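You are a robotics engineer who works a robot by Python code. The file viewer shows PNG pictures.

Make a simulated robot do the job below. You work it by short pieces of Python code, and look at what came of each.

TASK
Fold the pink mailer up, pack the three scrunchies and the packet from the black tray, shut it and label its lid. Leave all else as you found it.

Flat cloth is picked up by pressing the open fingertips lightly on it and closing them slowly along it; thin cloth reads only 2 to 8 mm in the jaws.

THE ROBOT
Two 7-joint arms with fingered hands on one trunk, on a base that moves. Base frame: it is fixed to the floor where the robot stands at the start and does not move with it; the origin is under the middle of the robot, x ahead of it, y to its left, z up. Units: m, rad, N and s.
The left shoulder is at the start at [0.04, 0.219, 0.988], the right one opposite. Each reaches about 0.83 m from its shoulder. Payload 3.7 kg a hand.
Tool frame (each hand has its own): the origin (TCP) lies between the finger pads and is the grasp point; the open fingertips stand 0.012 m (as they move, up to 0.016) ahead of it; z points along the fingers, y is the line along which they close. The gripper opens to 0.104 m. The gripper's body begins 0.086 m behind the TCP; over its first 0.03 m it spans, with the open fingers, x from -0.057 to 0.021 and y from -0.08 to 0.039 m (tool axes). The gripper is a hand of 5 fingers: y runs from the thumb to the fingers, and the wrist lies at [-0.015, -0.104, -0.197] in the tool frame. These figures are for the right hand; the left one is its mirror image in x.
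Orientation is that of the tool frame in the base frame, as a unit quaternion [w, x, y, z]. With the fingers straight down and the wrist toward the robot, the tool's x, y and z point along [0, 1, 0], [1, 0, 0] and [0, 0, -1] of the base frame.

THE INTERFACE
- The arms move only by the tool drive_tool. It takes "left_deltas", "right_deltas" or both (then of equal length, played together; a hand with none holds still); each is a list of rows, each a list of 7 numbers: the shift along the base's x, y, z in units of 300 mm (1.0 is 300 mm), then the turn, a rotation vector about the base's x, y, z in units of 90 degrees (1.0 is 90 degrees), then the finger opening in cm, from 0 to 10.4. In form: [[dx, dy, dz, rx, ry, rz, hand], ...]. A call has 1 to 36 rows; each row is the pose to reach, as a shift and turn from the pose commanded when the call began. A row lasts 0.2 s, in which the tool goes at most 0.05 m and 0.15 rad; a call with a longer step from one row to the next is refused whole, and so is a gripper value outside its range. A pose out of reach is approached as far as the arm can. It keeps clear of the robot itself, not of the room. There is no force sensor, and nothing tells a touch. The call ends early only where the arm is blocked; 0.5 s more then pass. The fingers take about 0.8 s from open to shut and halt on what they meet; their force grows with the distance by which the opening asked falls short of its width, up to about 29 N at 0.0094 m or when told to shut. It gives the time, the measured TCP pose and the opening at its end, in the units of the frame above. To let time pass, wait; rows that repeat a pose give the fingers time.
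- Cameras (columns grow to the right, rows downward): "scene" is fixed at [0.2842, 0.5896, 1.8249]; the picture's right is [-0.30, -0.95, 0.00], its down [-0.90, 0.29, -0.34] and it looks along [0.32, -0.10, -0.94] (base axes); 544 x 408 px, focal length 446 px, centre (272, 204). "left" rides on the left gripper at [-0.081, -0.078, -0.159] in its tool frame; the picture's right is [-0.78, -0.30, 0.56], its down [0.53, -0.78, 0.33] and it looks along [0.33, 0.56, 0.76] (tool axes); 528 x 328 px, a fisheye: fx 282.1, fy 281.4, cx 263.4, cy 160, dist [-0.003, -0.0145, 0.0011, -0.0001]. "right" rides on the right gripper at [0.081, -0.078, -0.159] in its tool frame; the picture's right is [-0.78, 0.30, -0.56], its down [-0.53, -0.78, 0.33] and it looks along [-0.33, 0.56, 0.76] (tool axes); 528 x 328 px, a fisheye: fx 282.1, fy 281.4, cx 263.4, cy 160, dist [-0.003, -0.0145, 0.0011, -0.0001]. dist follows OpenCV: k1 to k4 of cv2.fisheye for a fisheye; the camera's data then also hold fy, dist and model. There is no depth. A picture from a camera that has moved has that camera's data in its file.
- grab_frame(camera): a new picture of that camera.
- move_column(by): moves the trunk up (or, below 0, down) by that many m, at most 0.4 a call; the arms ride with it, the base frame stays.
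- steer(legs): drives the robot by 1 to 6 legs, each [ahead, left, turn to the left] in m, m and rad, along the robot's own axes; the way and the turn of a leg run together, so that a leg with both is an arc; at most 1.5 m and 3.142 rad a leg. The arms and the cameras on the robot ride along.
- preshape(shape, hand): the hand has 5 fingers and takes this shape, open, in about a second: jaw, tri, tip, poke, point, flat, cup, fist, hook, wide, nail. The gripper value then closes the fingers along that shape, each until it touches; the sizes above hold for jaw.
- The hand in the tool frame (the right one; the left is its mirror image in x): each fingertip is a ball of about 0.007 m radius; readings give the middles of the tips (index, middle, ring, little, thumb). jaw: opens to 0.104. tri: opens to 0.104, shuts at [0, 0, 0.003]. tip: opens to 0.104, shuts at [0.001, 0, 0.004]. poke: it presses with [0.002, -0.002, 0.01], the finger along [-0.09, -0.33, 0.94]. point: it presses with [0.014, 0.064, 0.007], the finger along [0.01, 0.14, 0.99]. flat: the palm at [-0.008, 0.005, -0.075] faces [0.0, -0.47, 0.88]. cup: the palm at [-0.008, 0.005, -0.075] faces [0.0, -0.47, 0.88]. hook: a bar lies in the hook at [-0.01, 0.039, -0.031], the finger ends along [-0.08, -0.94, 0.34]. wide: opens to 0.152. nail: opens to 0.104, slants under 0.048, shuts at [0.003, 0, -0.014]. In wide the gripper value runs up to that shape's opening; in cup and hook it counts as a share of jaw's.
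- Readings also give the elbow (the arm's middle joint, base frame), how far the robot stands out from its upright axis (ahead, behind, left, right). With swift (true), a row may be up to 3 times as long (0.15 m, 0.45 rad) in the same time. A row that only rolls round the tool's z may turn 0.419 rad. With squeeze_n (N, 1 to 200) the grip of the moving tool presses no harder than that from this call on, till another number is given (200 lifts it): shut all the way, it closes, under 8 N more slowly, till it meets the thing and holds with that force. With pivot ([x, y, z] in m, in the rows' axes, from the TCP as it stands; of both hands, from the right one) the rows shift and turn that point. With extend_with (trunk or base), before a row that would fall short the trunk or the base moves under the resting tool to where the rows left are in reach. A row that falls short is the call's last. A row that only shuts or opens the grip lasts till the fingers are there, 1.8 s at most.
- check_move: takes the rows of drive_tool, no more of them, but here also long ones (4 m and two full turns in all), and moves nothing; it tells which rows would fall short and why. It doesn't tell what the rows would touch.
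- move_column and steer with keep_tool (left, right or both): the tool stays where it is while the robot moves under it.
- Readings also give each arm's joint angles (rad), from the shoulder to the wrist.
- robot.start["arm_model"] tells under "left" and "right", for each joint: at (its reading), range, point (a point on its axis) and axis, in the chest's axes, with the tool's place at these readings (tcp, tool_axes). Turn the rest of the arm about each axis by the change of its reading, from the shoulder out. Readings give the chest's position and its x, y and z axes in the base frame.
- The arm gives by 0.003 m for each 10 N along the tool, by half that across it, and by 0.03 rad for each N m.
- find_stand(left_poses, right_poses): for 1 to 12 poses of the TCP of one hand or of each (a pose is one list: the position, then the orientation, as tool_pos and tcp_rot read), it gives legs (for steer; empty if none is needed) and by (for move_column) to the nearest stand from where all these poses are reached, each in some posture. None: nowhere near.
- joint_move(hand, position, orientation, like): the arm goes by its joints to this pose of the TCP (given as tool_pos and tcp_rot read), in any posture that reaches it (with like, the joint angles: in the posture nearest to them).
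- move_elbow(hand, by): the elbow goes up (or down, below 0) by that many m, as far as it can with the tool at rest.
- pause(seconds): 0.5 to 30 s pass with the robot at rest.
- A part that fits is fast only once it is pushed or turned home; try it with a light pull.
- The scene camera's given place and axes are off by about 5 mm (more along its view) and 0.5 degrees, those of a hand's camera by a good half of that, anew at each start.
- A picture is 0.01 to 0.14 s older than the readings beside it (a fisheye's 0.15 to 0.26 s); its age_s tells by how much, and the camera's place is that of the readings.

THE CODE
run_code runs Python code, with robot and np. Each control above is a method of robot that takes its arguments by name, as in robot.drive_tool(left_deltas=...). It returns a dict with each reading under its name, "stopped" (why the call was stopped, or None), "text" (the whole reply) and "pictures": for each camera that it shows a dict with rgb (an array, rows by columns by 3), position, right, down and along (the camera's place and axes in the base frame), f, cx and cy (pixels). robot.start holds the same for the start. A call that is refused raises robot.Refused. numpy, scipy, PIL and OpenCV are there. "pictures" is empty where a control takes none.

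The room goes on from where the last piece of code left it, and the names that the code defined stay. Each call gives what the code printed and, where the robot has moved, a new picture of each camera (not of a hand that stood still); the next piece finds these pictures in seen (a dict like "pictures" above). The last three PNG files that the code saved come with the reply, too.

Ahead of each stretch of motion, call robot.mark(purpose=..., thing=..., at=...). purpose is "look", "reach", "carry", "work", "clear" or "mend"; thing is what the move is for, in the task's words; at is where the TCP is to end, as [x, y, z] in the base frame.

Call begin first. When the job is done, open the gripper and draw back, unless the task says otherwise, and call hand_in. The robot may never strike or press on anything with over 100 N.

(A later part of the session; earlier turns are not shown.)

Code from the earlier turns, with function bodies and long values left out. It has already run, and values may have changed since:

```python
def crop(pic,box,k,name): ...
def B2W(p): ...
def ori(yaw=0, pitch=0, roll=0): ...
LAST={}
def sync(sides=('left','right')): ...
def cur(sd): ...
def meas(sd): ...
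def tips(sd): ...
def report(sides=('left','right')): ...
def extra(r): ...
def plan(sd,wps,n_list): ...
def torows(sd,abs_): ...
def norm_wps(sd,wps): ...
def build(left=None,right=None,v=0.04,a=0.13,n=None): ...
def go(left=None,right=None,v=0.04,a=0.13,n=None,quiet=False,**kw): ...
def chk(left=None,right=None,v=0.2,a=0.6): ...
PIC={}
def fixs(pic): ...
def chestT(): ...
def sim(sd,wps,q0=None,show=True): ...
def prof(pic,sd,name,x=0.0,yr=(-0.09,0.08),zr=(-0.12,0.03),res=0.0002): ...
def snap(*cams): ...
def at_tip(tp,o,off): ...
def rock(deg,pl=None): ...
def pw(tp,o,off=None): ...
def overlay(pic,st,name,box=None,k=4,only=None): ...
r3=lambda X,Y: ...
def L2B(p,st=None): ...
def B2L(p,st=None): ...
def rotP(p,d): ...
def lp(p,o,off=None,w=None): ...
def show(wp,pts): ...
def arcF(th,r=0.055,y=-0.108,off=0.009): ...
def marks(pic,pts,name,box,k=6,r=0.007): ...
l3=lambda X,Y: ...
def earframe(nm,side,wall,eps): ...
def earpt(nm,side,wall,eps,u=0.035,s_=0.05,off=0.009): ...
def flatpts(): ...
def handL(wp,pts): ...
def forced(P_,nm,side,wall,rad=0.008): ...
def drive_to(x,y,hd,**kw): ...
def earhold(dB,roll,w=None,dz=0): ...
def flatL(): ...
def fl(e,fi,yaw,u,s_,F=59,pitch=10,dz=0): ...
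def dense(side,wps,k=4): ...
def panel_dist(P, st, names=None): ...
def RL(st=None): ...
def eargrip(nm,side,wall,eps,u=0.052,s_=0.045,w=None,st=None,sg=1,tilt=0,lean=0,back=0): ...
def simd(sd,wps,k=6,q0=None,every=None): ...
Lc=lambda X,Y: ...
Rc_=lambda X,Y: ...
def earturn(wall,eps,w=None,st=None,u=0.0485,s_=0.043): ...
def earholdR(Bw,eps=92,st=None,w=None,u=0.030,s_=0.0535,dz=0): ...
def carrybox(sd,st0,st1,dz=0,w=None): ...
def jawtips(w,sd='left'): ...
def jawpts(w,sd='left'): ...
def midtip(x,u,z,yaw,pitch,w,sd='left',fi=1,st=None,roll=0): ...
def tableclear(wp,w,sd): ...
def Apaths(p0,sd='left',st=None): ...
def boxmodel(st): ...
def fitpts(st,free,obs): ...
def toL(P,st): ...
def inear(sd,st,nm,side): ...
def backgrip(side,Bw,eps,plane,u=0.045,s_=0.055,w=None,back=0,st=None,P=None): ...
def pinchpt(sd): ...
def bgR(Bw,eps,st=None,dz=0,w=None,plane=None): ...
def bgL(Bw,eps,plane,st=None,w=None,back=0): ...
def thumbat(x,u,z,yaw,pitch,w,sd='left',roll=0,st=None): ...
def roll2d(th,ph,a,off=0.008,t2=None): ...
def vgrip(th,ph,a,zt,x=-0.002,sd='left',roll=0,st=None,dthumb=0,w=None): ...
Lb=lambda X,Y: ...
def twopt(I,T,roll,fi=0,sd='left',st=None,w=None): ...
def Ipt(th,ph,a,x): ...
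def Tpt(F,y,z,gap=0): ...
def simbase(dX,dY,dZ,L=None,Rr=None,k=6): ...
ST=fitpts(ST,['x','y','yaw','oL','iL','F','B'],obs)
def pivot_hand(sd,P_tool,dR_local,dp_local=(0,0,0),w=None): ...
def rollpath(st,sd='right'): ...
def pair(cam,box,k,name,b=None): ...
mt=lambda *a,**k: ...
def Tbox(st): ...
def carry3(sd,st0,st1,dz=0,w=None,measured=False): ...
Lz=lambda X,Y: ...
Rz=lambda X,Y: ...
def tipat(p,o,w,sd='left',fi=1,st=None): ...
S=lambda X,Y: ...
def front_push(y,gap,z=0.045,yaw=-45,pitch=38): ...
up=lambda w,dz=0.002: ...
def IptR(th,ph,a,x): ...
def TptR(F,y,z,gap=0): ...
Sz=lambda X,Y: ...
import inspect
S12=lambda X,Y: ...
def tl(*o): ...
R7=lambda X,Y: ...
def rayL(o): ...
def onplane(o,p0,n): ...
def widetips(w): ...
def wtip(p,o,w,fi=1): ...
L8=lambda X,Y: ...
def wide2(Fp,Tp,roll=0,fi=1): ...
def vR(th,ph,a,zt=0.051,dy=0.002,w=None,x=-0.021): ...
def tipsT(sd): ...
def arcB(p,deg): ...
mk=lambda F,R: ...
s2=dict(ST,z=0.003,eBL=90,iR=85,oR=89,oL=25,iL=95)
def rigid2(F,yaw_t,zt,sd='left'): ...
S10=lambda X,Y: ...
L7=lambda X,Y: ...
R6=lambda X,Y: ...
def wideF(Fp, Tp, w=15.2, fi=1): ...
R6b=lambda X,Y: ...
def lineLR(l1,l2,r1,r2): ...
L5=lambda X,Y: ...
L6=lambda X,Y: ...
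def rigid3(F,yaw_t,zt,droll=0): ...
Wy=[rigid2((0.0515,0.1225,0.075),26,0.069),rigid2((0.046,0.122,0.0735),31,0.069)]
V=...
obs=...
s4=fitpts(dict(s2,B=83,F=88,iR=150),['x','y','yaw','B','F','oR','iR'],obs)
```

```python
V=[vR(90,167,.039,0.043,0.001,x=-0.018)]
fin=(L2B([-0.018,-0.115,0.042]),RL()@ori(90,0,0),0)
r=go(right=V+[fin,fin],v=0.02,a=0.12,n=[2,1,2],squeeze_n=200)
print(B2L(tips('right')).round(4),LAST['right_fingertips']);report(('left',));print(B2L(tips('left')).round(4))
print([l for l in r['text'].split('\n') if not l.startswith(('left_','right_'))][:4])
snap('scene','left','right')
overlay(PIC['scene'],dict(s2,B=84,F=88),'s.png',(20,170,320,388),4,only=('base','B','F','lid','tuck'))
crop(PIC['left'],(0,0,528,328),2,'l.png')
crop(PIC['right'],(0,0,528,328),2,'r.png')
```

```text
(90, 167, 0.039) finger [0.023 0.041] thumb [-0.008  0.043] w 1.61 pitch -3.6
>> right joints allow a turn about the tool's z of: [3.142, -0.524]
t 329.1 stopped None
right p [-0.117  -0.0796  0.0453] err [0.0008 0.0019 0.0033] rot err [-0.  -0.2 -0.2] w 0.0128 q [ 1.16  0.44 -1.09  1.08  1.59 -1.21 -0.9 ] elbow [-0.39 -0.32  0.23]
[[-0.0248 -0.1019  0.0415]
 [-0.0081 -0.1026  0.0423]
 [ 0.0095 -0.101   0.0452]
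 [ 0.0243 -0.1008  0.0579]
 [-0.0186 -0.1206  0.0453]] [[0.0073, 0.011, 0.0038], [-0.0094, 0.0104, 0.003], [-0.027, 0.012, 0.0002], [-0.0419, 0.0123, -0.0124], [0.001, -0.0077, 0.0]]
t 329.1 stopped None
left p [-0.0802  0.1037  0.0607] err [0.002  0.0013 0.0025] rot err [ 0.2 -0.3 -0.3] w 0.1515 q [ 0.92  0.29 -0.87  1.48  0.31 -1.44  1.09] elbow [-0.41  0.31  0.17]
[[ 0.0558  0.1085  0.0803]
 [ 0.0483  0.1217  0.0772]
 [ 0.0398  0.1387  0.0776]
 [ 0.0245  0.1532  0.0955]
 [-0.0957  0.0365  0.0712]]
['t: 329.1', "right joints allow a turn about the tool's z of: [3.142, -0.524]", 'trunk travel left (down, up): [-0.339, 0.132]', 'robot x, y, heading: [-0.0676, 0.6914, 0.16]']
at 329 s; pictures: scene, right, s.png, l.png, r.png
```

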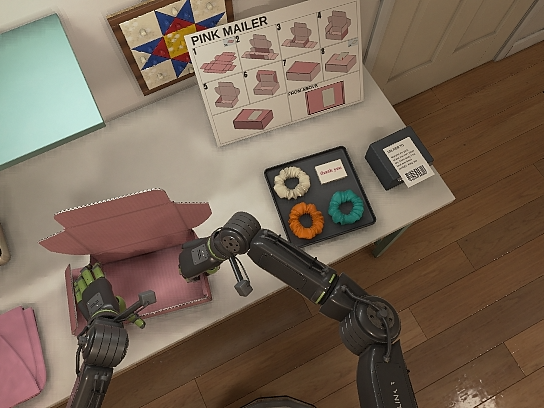

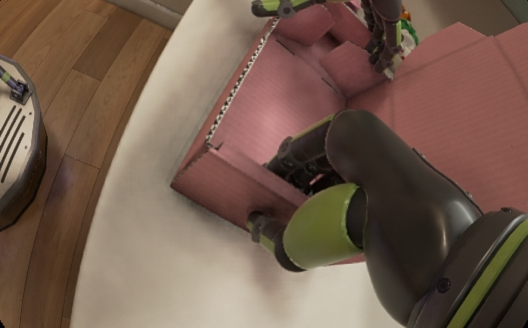

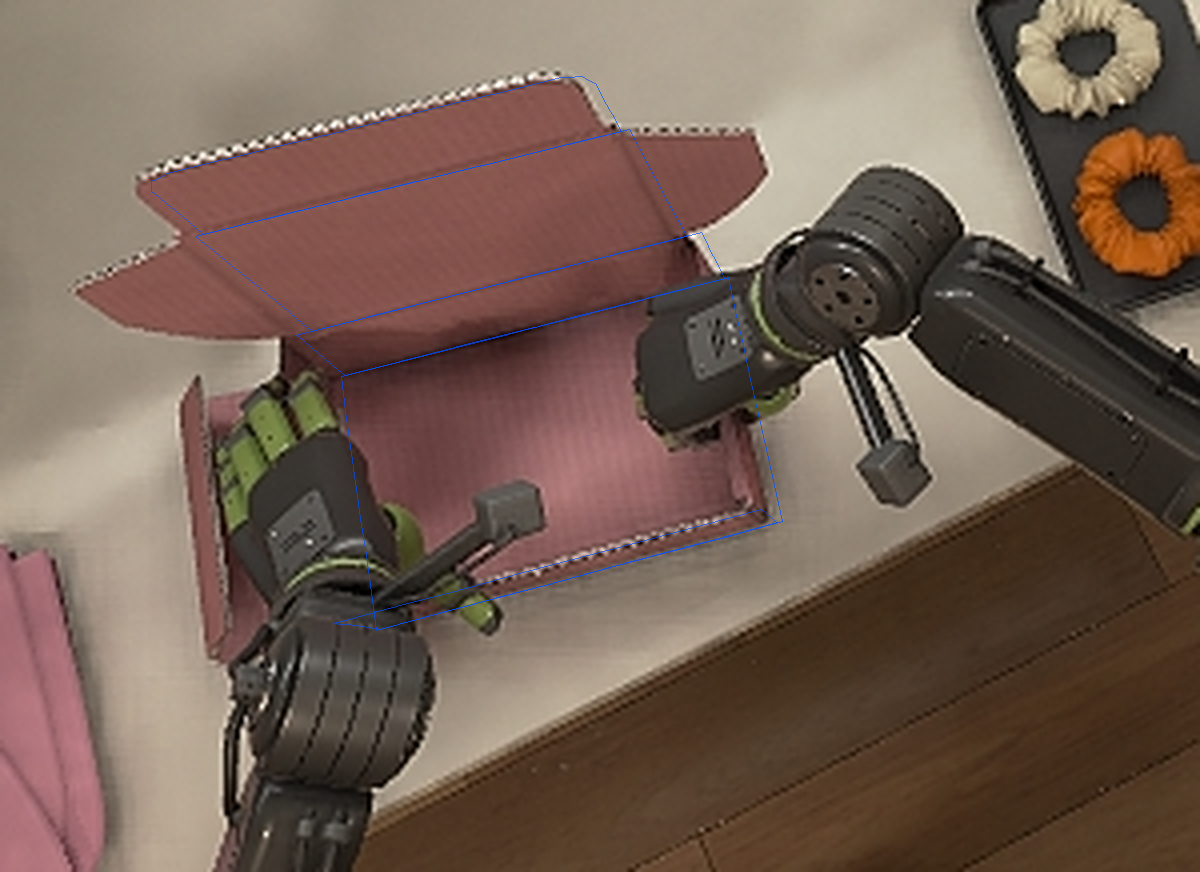

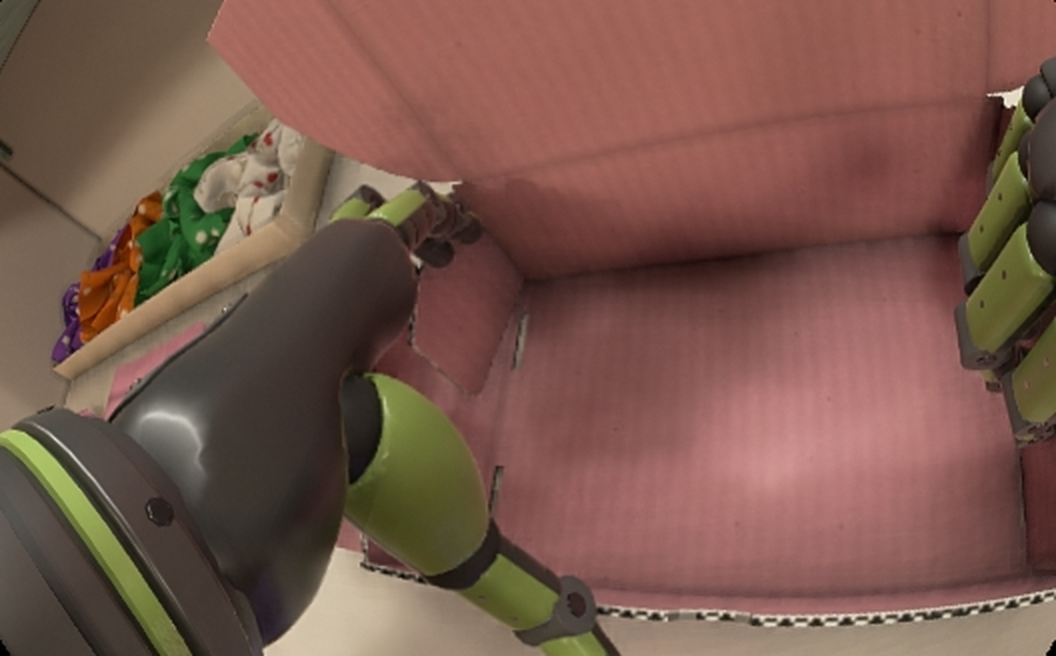

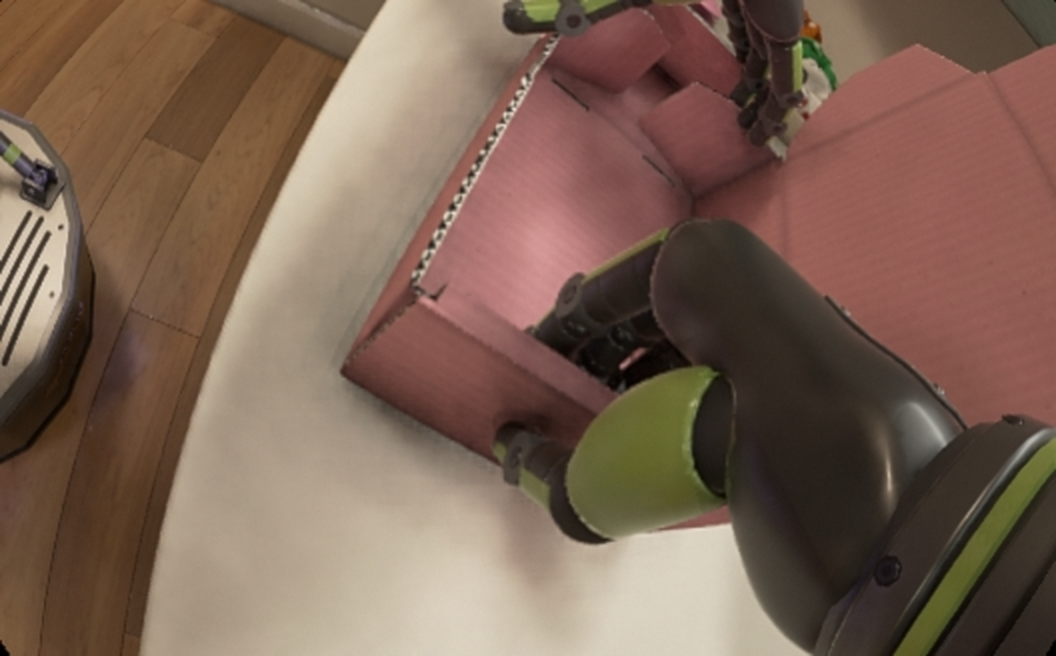

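```python
obs=[S(181,233)+('lid',2),S(612,127)+('lid',3),S(281,340)+('B',2),S(767,521)+('base',0),Lc(524,280)+('base',2),Lc(460,185)+('B',2),Rc_(341,372)+('base',0),Rc_(413,288)+('F',3),Rc_(419,299)+('oR',3),Lc(1028,570)+('iR',3),Lc(363,566)+('F',2),Lc(1000,96)+('B',3)]
s4=fitpts(dict(s2,B=83,F=88,iR=172),['x','y','yaw','B','F','oR','iR'],obs)
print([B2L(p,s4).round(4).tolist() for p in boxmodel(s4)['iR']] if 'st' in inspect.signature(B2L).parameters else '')
crop(PIC['left'],(450,160,528,320),7,'l.png')
crop(PIC['scene'],(180,270,220,310),20,'s.png')
print(LAST['left_fingertips'])
```

```text
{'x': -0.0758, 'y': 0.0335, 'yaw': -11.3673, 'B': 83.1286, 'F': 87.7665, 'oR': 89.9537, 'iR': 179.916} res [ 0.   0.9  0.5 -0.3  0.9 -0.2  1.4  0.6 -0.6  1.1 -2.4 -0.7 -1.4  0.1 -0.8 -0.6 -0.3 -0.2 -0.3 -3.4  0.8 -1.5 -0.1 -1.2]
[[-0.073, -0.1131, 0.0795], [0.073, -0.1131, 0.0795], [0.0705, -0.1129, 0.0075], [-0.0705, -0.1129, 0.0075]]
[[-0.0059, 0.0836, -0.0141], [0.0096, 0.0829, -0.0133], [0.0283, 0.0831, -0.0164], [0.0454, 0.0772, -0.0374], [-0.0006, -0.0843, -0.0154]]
at 329 s; pictures: l.png, s.png
```

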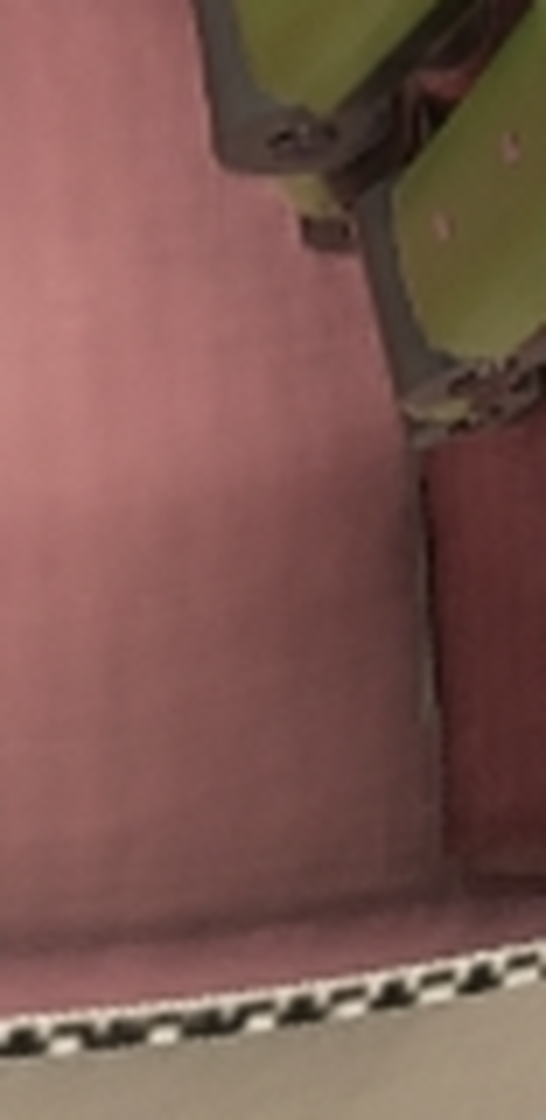

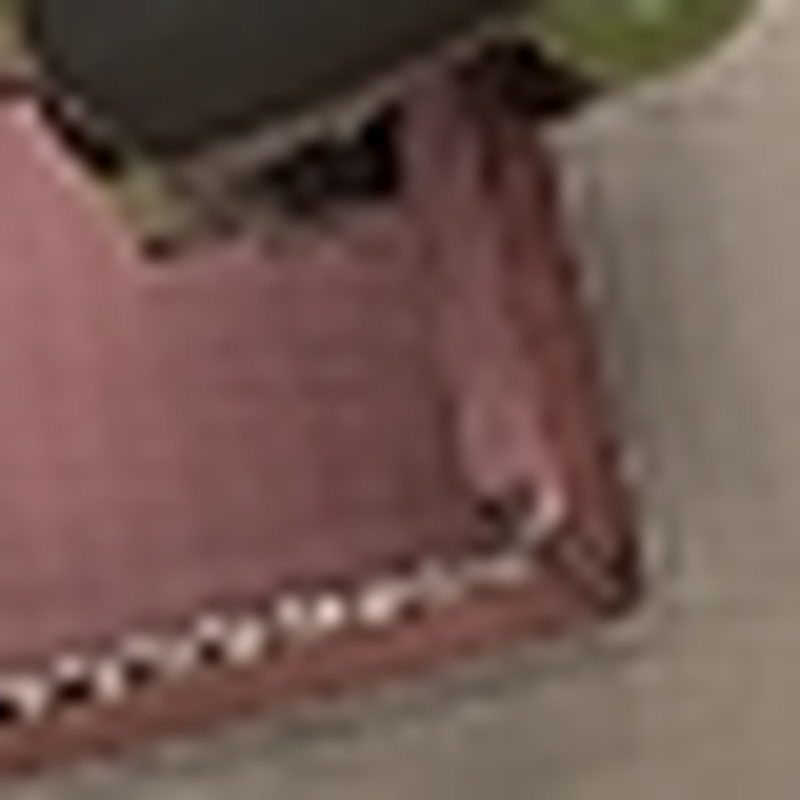

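```python
ST.update(x=s4['x'],y=s4['y'],yaw=s4['yaw'],B=83.1,F=87.8,iR=180);s2.update(x=ST['x'],y=ST['y'],yaw=ST['yaw'],iR=180,oR=90)
c=cur('right')
r=go(right=[(c[0]+np.array([0,0,0.0035]),c[1],0.0)],n=[2],squeeze_n=2)
H=handL(cur('left'),tipsT('left'));print(H.round(4),B2L(tips('left')).round(4))
d=H[1]-H[4];y0=np.degrees(np.arctan2(d[1],d[0]));print(y0)
Wy=[rigid2(H[1]+[0,0.001,-0.004],y0+1,0.069),rigid2(H[1]+[-0.005,0.002,-0.0055],y0+3.8,0.069),rigid2(H[1]+[-0.010,0.002,-0.007],y0+6.6,0.069)]
for w in Wy: print(handL(w,tipsT('left'))[[1,4]].round(4).tolist())
r=go(left=Wy,n=[1,2,2])
print(B2L(tips('left')).round(4),LAST['left_fingertips'],LAST['right_width'])
snap('scene','left','right')
overlay(PIC['scene'],dict(s2,B=88,F=88),'s.png',(20,170,320,388),4,only=('base','B','F','lid','tuck'))
crop(PIC['left'],(0,0,528,328),2,'l.png')
```

```text
>> right joints allow a turn about the tool's z of: [3.142, -0.524]
t 330.0 stopped None
right p [-0.1177 -0.0781  0.0448] err [ 0.0001  0.0035 -0.0007] rot err [-0.1  0.  -0.1] w 0.0109 q [ 1.16  0.44 -1.09  1.09  1.59 -1.21 -0.9 ] elbow [-0.39 -0.32  0.23]
[[ 0.0556  0.1005  0.0773]
 [ 0.0479  0.1149  0.0741]
 [ 0.0406  0.131   0.0752]
 [ 0.0246  0.1455  0.0925]
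 [-0.0963  0.0292  0.0692]] [[ 0.0568  0.1015  0.0812]
 [ 0.0492  0.1159  0.078 ]
 [ 0.0421  0.132   0.0792]
 [ 0.0261  0.1466  0.0966]
 [-0.0955  0.0311  0.0726]]
30.73491395339756
[[0.0479, 0.1159, 0.0701], [-0.0948, 0.0276, 0.069]]
[[0.0429, 0.1169, 0.0686], [-0.0954, 0.0218, 0.069]]
[[0.0379, 0.1169, 0.0671], [-0.0955, 0.0151, 0.069]]
>> left joints allow a turn about the tool's z of: [2.094, -1.396]
t 331.5 stopped None
left p [-0.0865  0.0972  0.0585] err [ 0.0012 -0.0004  0.0039] rot err [ 0.4 -0.3 -0.7] w 0.1517 q [ 0.93  0.24 -0.86  1.44  0.27 -1.53  1.18] elbow [-0.4   0.3   0.17]
[[ 0.0489  0.1024  0.0748]
 [ 0.0371  0.1148  0.0704]
 [ 0.0326  0.1313  0.0743]
 [ 0.0139  0.1442  0.0903]
 [-0.0952  0.0171  0.0729]] [[-0.0059, 0.0836, -0.0141], [0.0114, 0.0803, -0.0122], [0.0269, 0.0856, -0.0183], [0.0454, 0.0772, -0.0374], [0.0006, -0.0838, -0.0161]] 0.0119
at 331 s; pictures: scene, left, s.png, l.png
```

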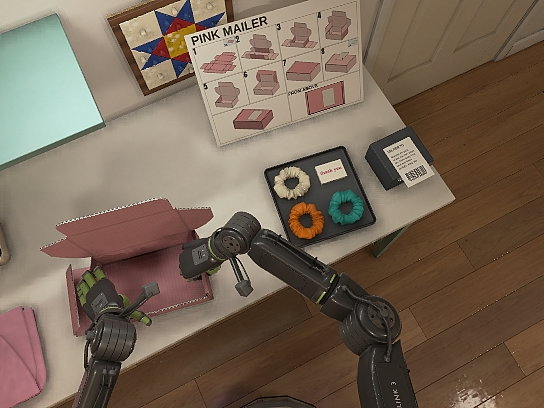

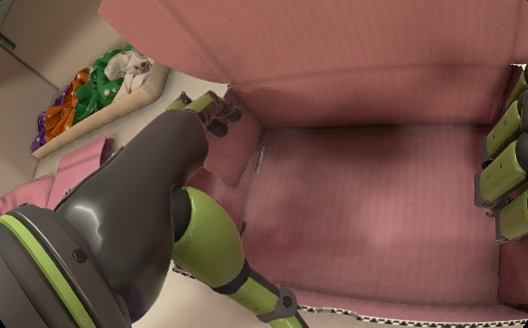

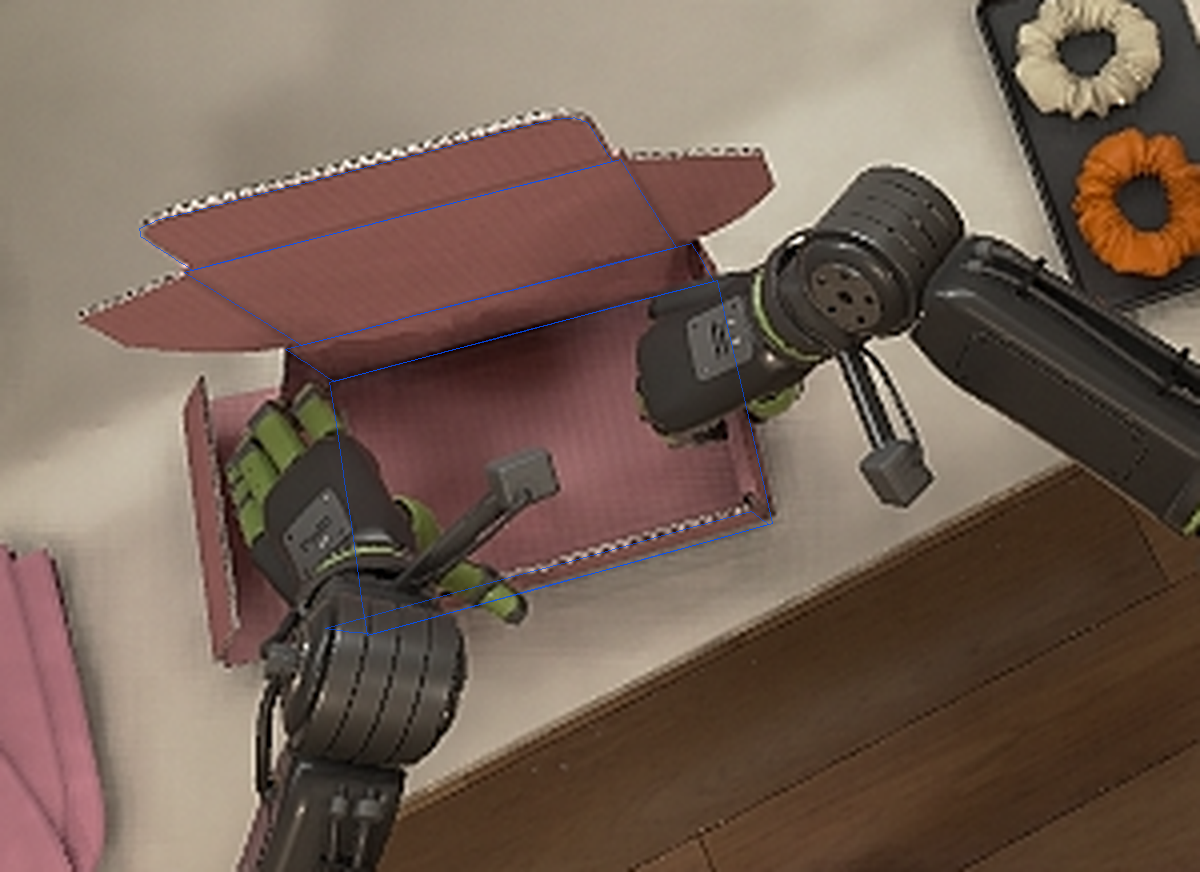

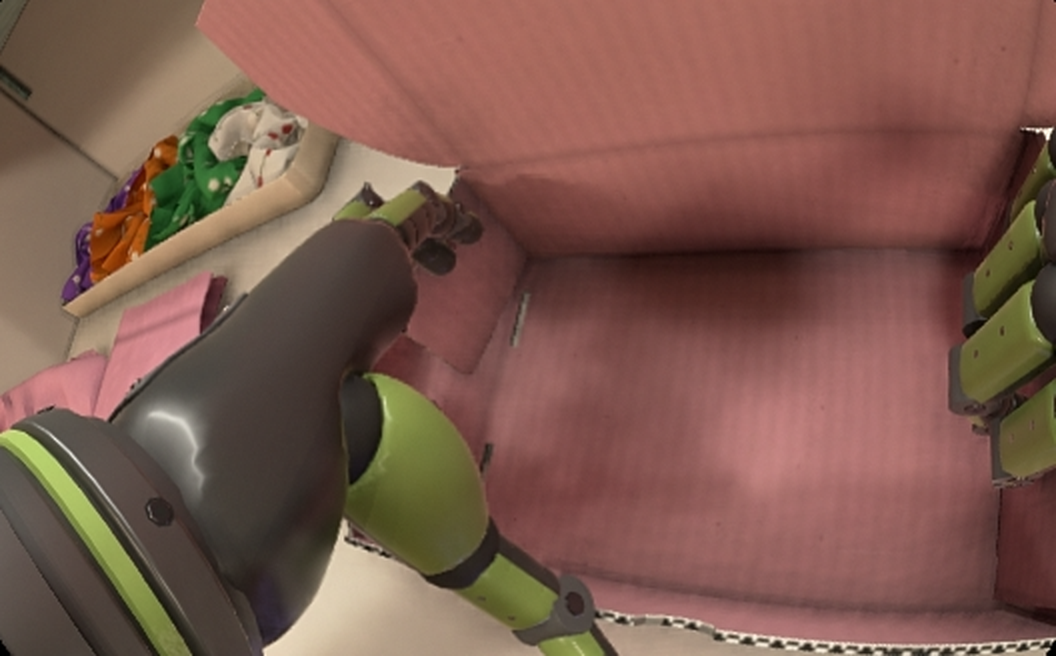

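```python
print(B2L(meas('right')[0]).round(4),B2L(tips('right')).round(4))
yc=B2L(tips('right'))[[0,1,4]][:,1];yc=(yc[:2].mean()+yc[2])/2;print(yc)
d0=(L2B([-0.016,yc+0.001,0.042]),RL()@ori(90,0,0),2.6)
d1=(L2B([-0.014,yc+0.001,0.025]),RL()@ori(90,3,0),2.6)
robot.mark(purpose='work',thing='right inner wall of the pink mailer: seat its tabs',at=list(map(float,B2W(d1[0]))))
r=go(right=[d0,d1],v=0.012,a=0.08,n=[1,2])
print(B2L(tips('right')).round(4))
snap('scene','left','right')
crop(PIC['left'],(430,160,528,320),7,'l.png')
crop(PIC['scene'],(170,220,230,315),10,'s.png')
crop(PIC['right'],(0,0,528,328),2,'r.png')
```

```text
[-0.0198 -0.1195  0.0452] [[-0.0252 -0.1067  0.0413]
 [-0.0089 -0.1067  0.041 ]
 [ 0.0074 -0.107   0.0456]
 [ 0.024  -0.1087  0.0572]
 [-0.0206 -0.1314  0.0431]]
-0.1190366021240715
>> right joints allow a turn about the tool's z of: [3.142, -0.524]
t 332.7 stopped None
right p [-0.1124 -0.0775  0.0259] err [0.0004 0.002  0.0009] rot err [-0.  -0.1  0.2] w 0.0306 q [ 1.11  0.41 -1.06  1.02  1.62 -1.18 -1.  ] elbow [-0.39 -0.31  0.22]
[[-0.0207 -0.0937  0.024 ]
 [-0.0031 -0.0942  0.0228]
 [ 0.0129 -0.0948  0.027 ]
 [ 0.029  -0.0948  0.0387]
 [-0.0137 -0.1367  0.0216]]
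at 333 s; pictures: scene, right, l.png, s.png, r.png
```

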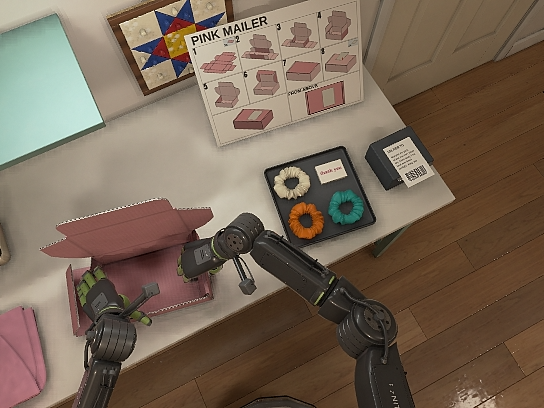

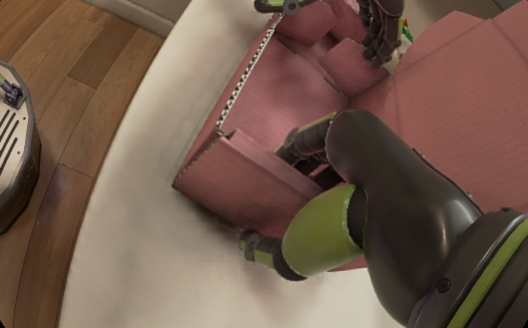

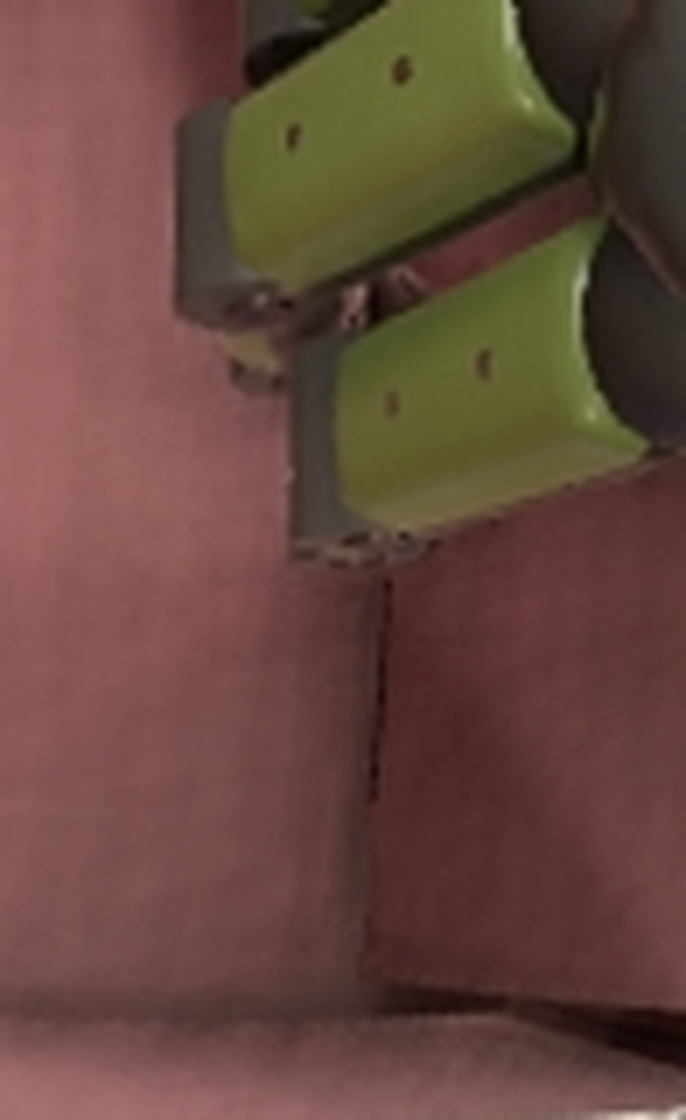

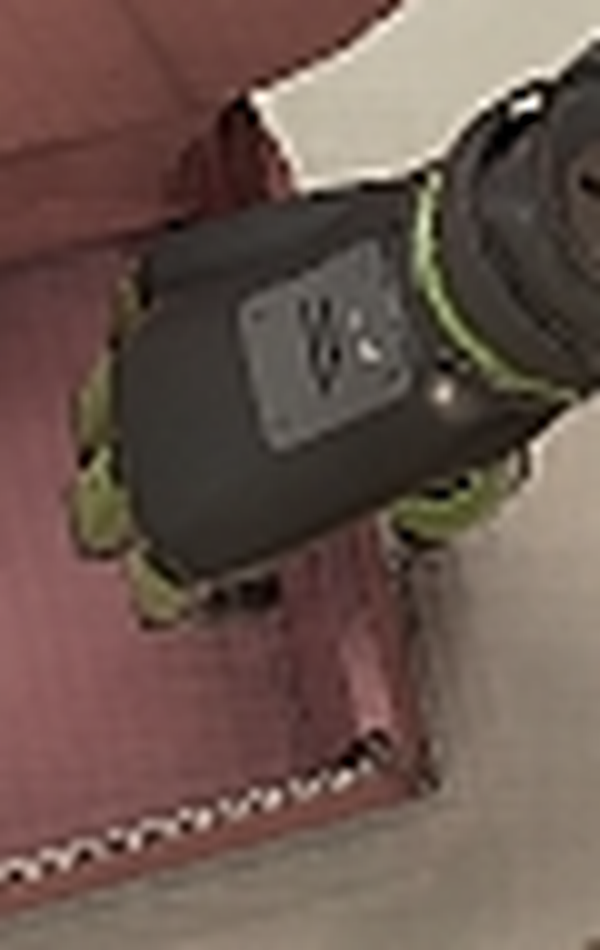

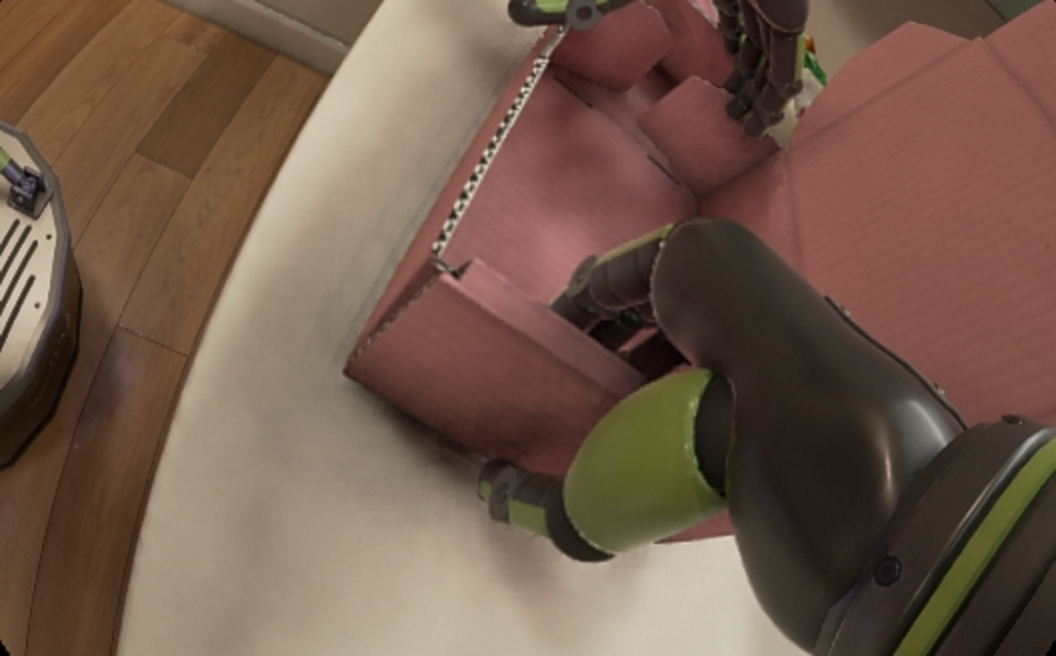

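```python
d2=(L2B([-0.014,-0.1185,0.0255]),RL()@ori(90,6,0),0)
r=go(right=[d2,None],v=0.012,a=0.08,n=[2,2],squeeze_n=200)
print(B2L(tips('right')).round(4),LAST['right_fingertips'])
snap('left');crop(PIC['left'],(430,160,528,320),7,'l0.png')
d3=(L2B([-0.014,-0.1185,0.0135]),RL()@ori(90,6,0),0)
r=go(right=[d3,None],v=0.004,a=0.08,n=[3,1])
print(B2L(tips('right')).round(4),LAST['right_fingertips']);print([l for l in r['text'].split('\n') if not l.startswith(('left_','right_'))][:4])
snap('scene','left','right')
crop(PIC['left'],(430,160,528,320),7,'l.png')
crop(PIC['right'],(0,0,528,328),2,'r.png')
```

```text
>> right joints allow a turn about the tool's z of: [3.142, -0.524]
t 334.1 stopped None
right p [-0.1123 -0.0804  0.0223] err [ 0.0005 -0.0004 -0.0032] rot err [-0.1 -0.1  0.1] w 0.0204 q [ 1.08  0.43 -1.02  1.01  1.66 -1.16 -1.05] elbow [-0.4  -0.32  0.21]
[[-0.0193 -0.1021  0.0215]
 [-0.0023 -0.1007  0.0217]
 [ 0.0137 -0.0994  0.0241]
 [ 0.0292 -0.1003  0.0368]
 [-0.014  -0.1266  0.0204]] [[0.0059, 0.0166, 0.0025], [-0.0111, 0.0179, 0.0025], [-0.0271, 0.0195, 0.0003], [-0.0426, 0.0199, -0.0124], [0.0006, -0.0079, 0.0011]]
>> right joints allow a turn about the tool's z of: [3.142, -0.524]
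t 335.6 stopped None
right p [-0.1119 -0.081   0.0206] err [ 0.0009 -0.0011  0.0071] rot err [ 0.4 -0.3  0.1] w 0.0144 q [ 1.08  0.42 -1.01  0.99  1.66 -1.16 -1.07] elbow [-0.4  -0.31  0.21]
[[-0.0177 -0.1064  0.019 ]
 [-0.0022 -0.1051  0.0197]
 [ 0.0153 -0.1053  0.0234]
 [ 0.0305 -0.1051  0.0346]
 [-0.0132 -0.124   0.0199]] [[0.0048, 0.0127, 0.003], [-0.0107, 0.0141, 0.0025], [-0.0282, 0.0143, -0.0011], [-0.0434, 0.0157, -0.0122], [0.0004, -0.0047, 0.0002]]
['t: 335.6', "right joints allow a turn about the tool's z of: [3.142, -0.524]", 'trunk travel left (down, up): [-0.339, 0.132]', 'robot x, y, heading: [-0.0677, 0.6913, 0.16]']
at 336 s; pictures: scene, right, l0.png, l.png, r.png
```

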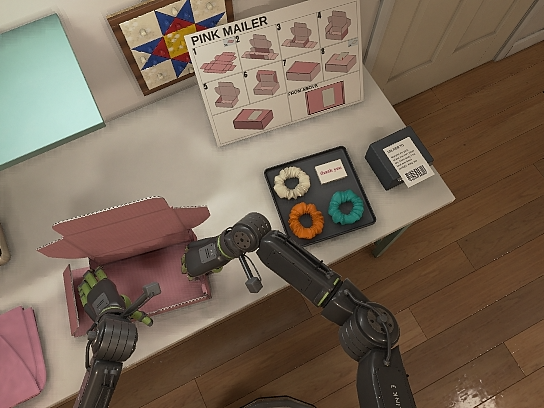

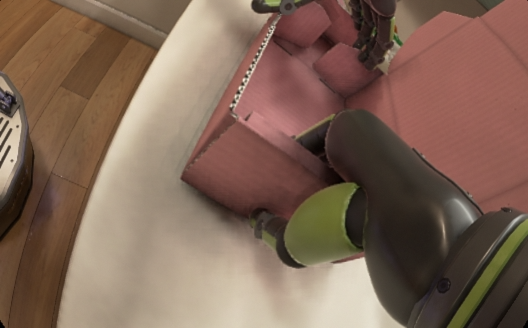

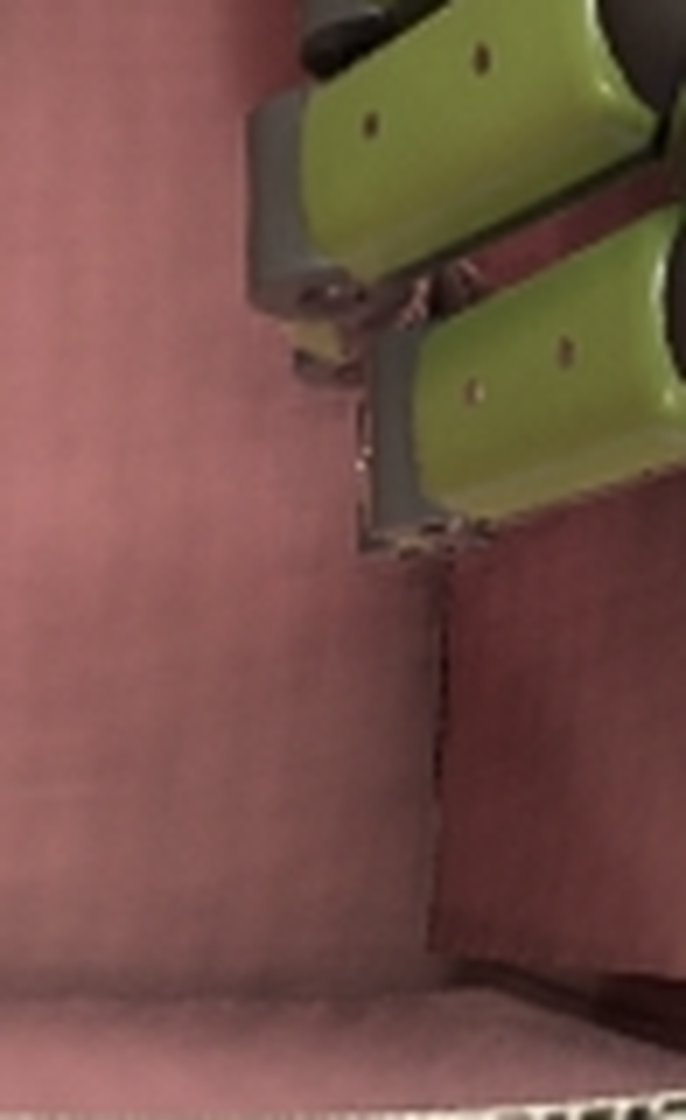

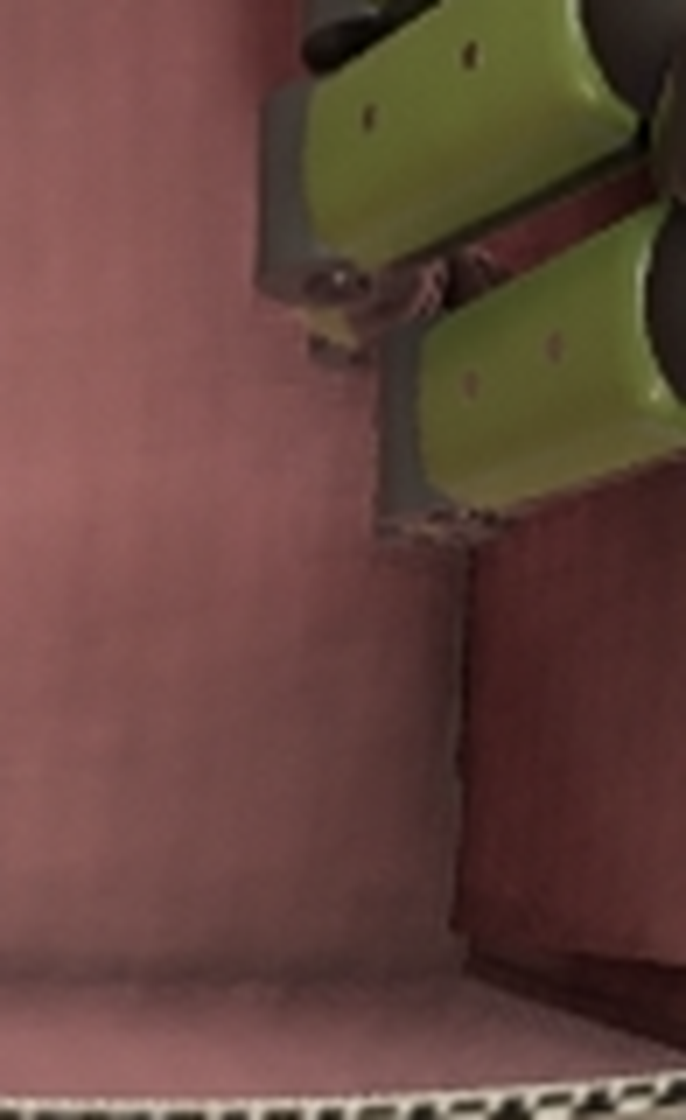

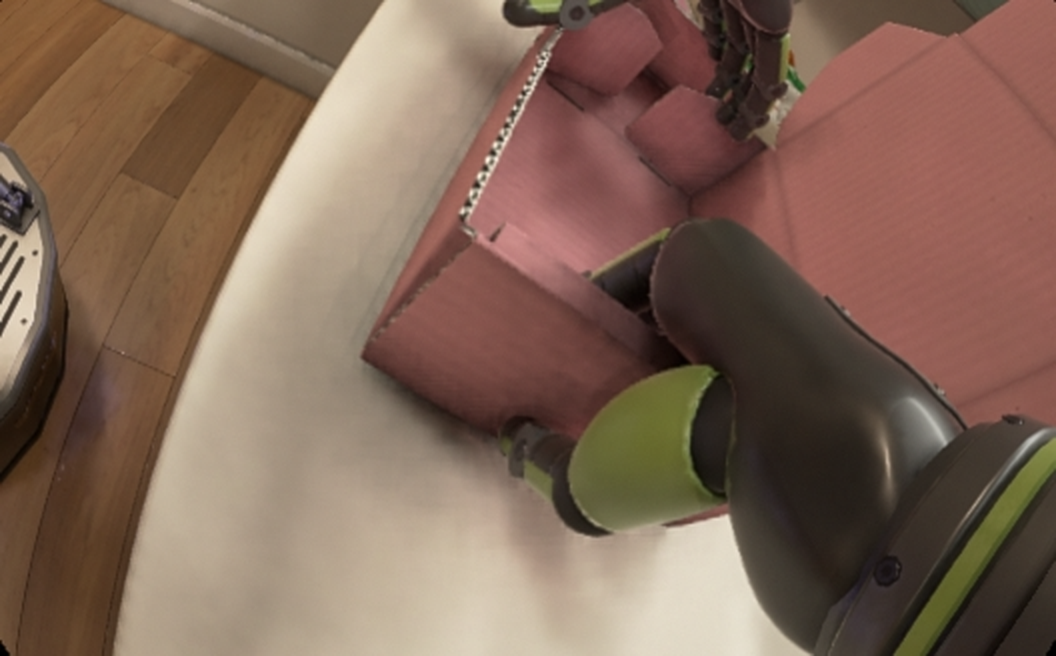

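```python
d4=(L2B([-0.014,-0.1175,0.0085]),RL()@ori(90,0,0),0)
r=go(right=[d4,None],v=0.003,a=0.04,n=[3,1])
print(B2L(tips('right')).round(4),LAST['right_fingertips']);print([l for l in r['text'].split('\n') if not l.startswith(('left_','right_'))][:2])
snap('left');crop(PIC['left'],(430,160,528,320),7,'l0.png')
pm=B2L(meas('right')[0])
d5=(L2B([-0.014,-0.1165,pm[2]+0.0005]),RL()@ori(90,0,0),0)
r=go(right=[d5,(None,None,3.2),None],v=0.006,n=[2,2,1])
print(B2L(tips('right')).round(4))
snap('scene','left','right')
crop(PIC['left'],(430,160,528,320),7,'l.png')
crop(PIC['right'],(0,0,528,328),2,'r.png')
```

```text
>> right joints allow a turn about the tool's z of: [2.967, -0.524]
t 336.9 stopped None
right p [-0.1123 -0.0799  0.0209] err [ 0.0004 -0.0009  0.0124] rot err [ 0.7 -0.7 -0. ] w 0.0142 q [ 1.12  0.39 -1.07  0.98  1.59 -1.19 -1.  ] elbow [-0.39 -0.31  0.22]
[[-0.0192 -0.1064  0.0188]
 [-0.0028 -0.1056  0.0191]
 [ 0.0148 -0.1042  0.0223]
 [ 0.0295 -0.1033  0.0347]
 [-0.0129 -0.1237  0.021 ]] [[0.0058, 0.0119, 0.0022], [-0.0106, 0.0127, 0.0021], [-0.0282, 0.0141, -0.0009], [-0.043, 0.0152, -0.0132], [-0.0005, -0.0054, -0.0002]]
['t: 336.9', "right joints allow a turn about the tool's z of: [2.967, -0.524]"]
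>> right joints allow a turn about the tool's z of: [3.142, -0.524]
t 339.0 stopped None
right p [-0.1151 -0.077   0.0197] err [-0.0026  0.001  -0.0017] rot err [ 0.2 -0.  -0. ] w 0.0327 q [ 1.13  0.4  -1.1   1.01  1.6  -1.18 -0.97] elbow [-0.39 -0.31  0.22]
[[-0.0226 -0.0937  0.016 ]
 [-0.0054 -0.0919  0.0164]
 [ 0.0104 -0.0918  0.0192]
 [ 0.0262 -0.0914  0.0331]
 [-0.0167 -0.1401  0.0164]]
at 339 s; pictures: scene, right, l0.png, l.png, r.png
```

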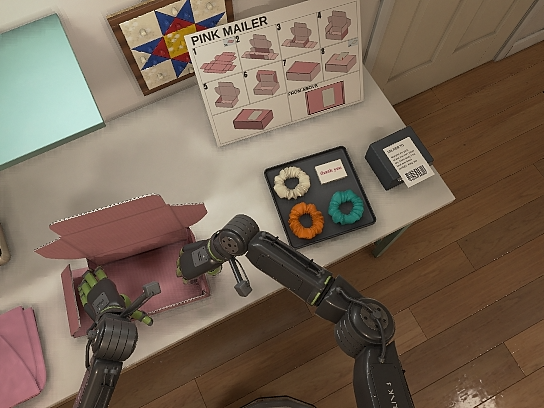

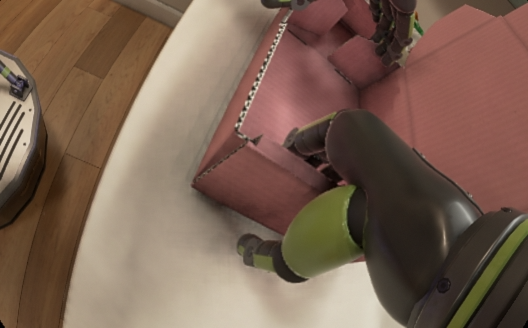

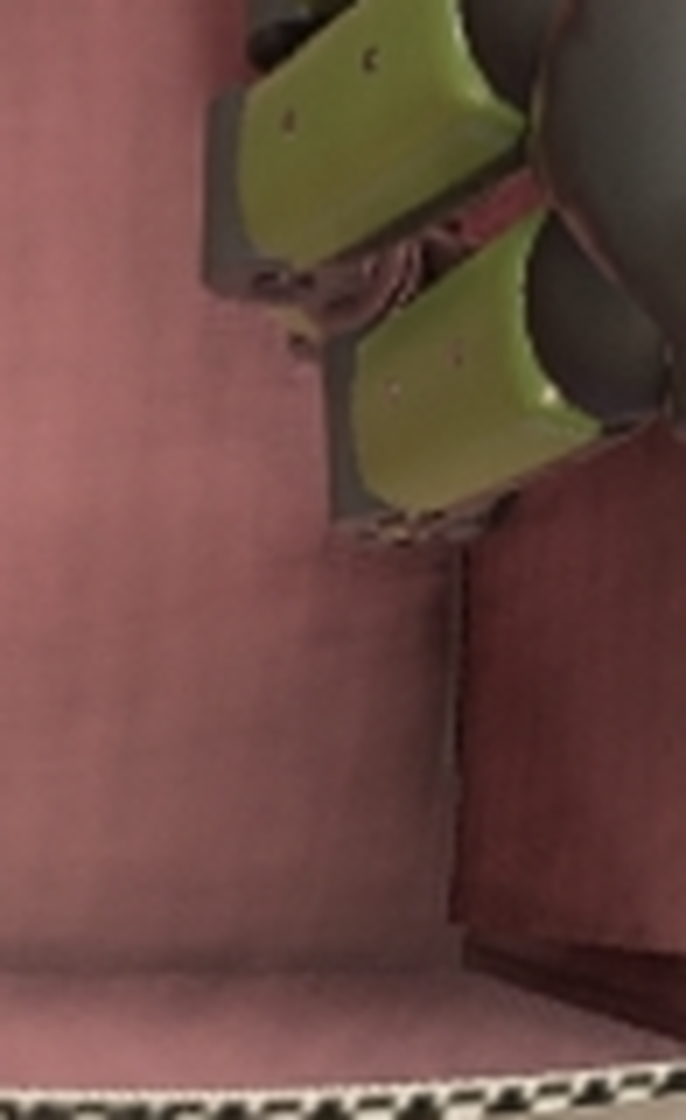

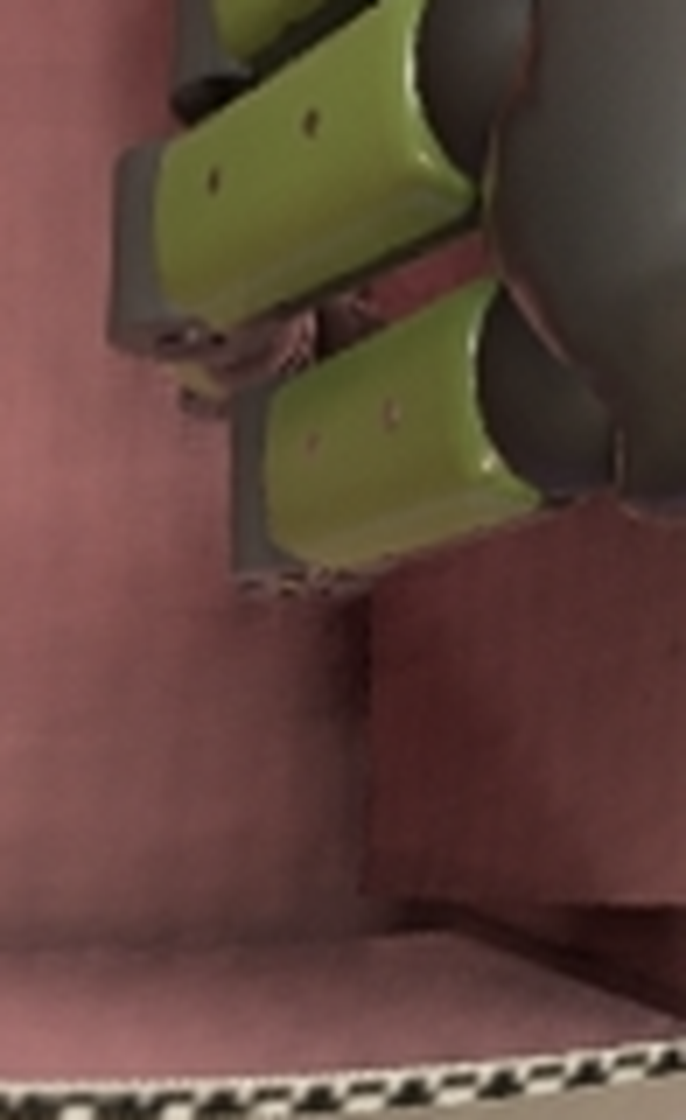

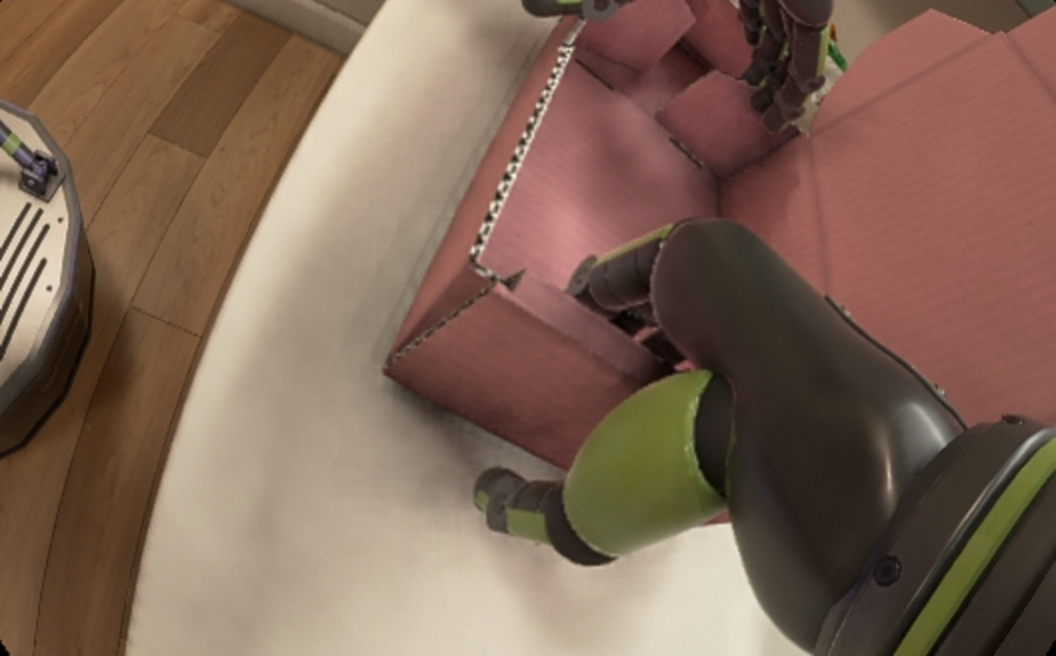

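```python
crop(PIC['scene'],(20,170,320,388),4,'s.png')
crop(PIC['left'],(0,0,528,328),2,'l.png')
print(B2L(tips('left')).round(4),LAST['left_fingertips']);report(('left','right'))
```

```text
[[ 0.0484  0.1011  0.073 ]
 [ 0.0392  0.1154  0.0705]
 [ 0.029   0.1296  0.0706]
 [ 0.0135  0.1423  0.0878]
 [-0.0968  0.014   0.0735]] [[-0.0059, 0.0836, -0.0141], [0.0113, 0.0837, -0.0141], [0.0286, 0.0829, -0.0168], [0.0449, 0.077, -0.0366], [0.0, -0.0856, -0.0171]]
t 339.0 stopped None
left p [-0.0874  0.0957  0.0574] err [ 0.0003 -0.0019  0.0028] rot err [ 0.1  0.1 -0.6] w 0.1517 q [ 0.93  0.24 -0.87  1.44  0.27 -1.53  1.18] elbow [-0.4   0.3   0.16]
right p [-0.1151 -0.077   0.0197] err [-0.0026  0.001  -0.0017] rot err [ 0.2 -0.  -0. ] w 0.0327 q [ 1.13  0.4  -1.1   1.01  1.6  -1.18 -0.97] elbow [-0.39 -0.31  0.22]
at 339 s; pictures: s.png, l.png
```

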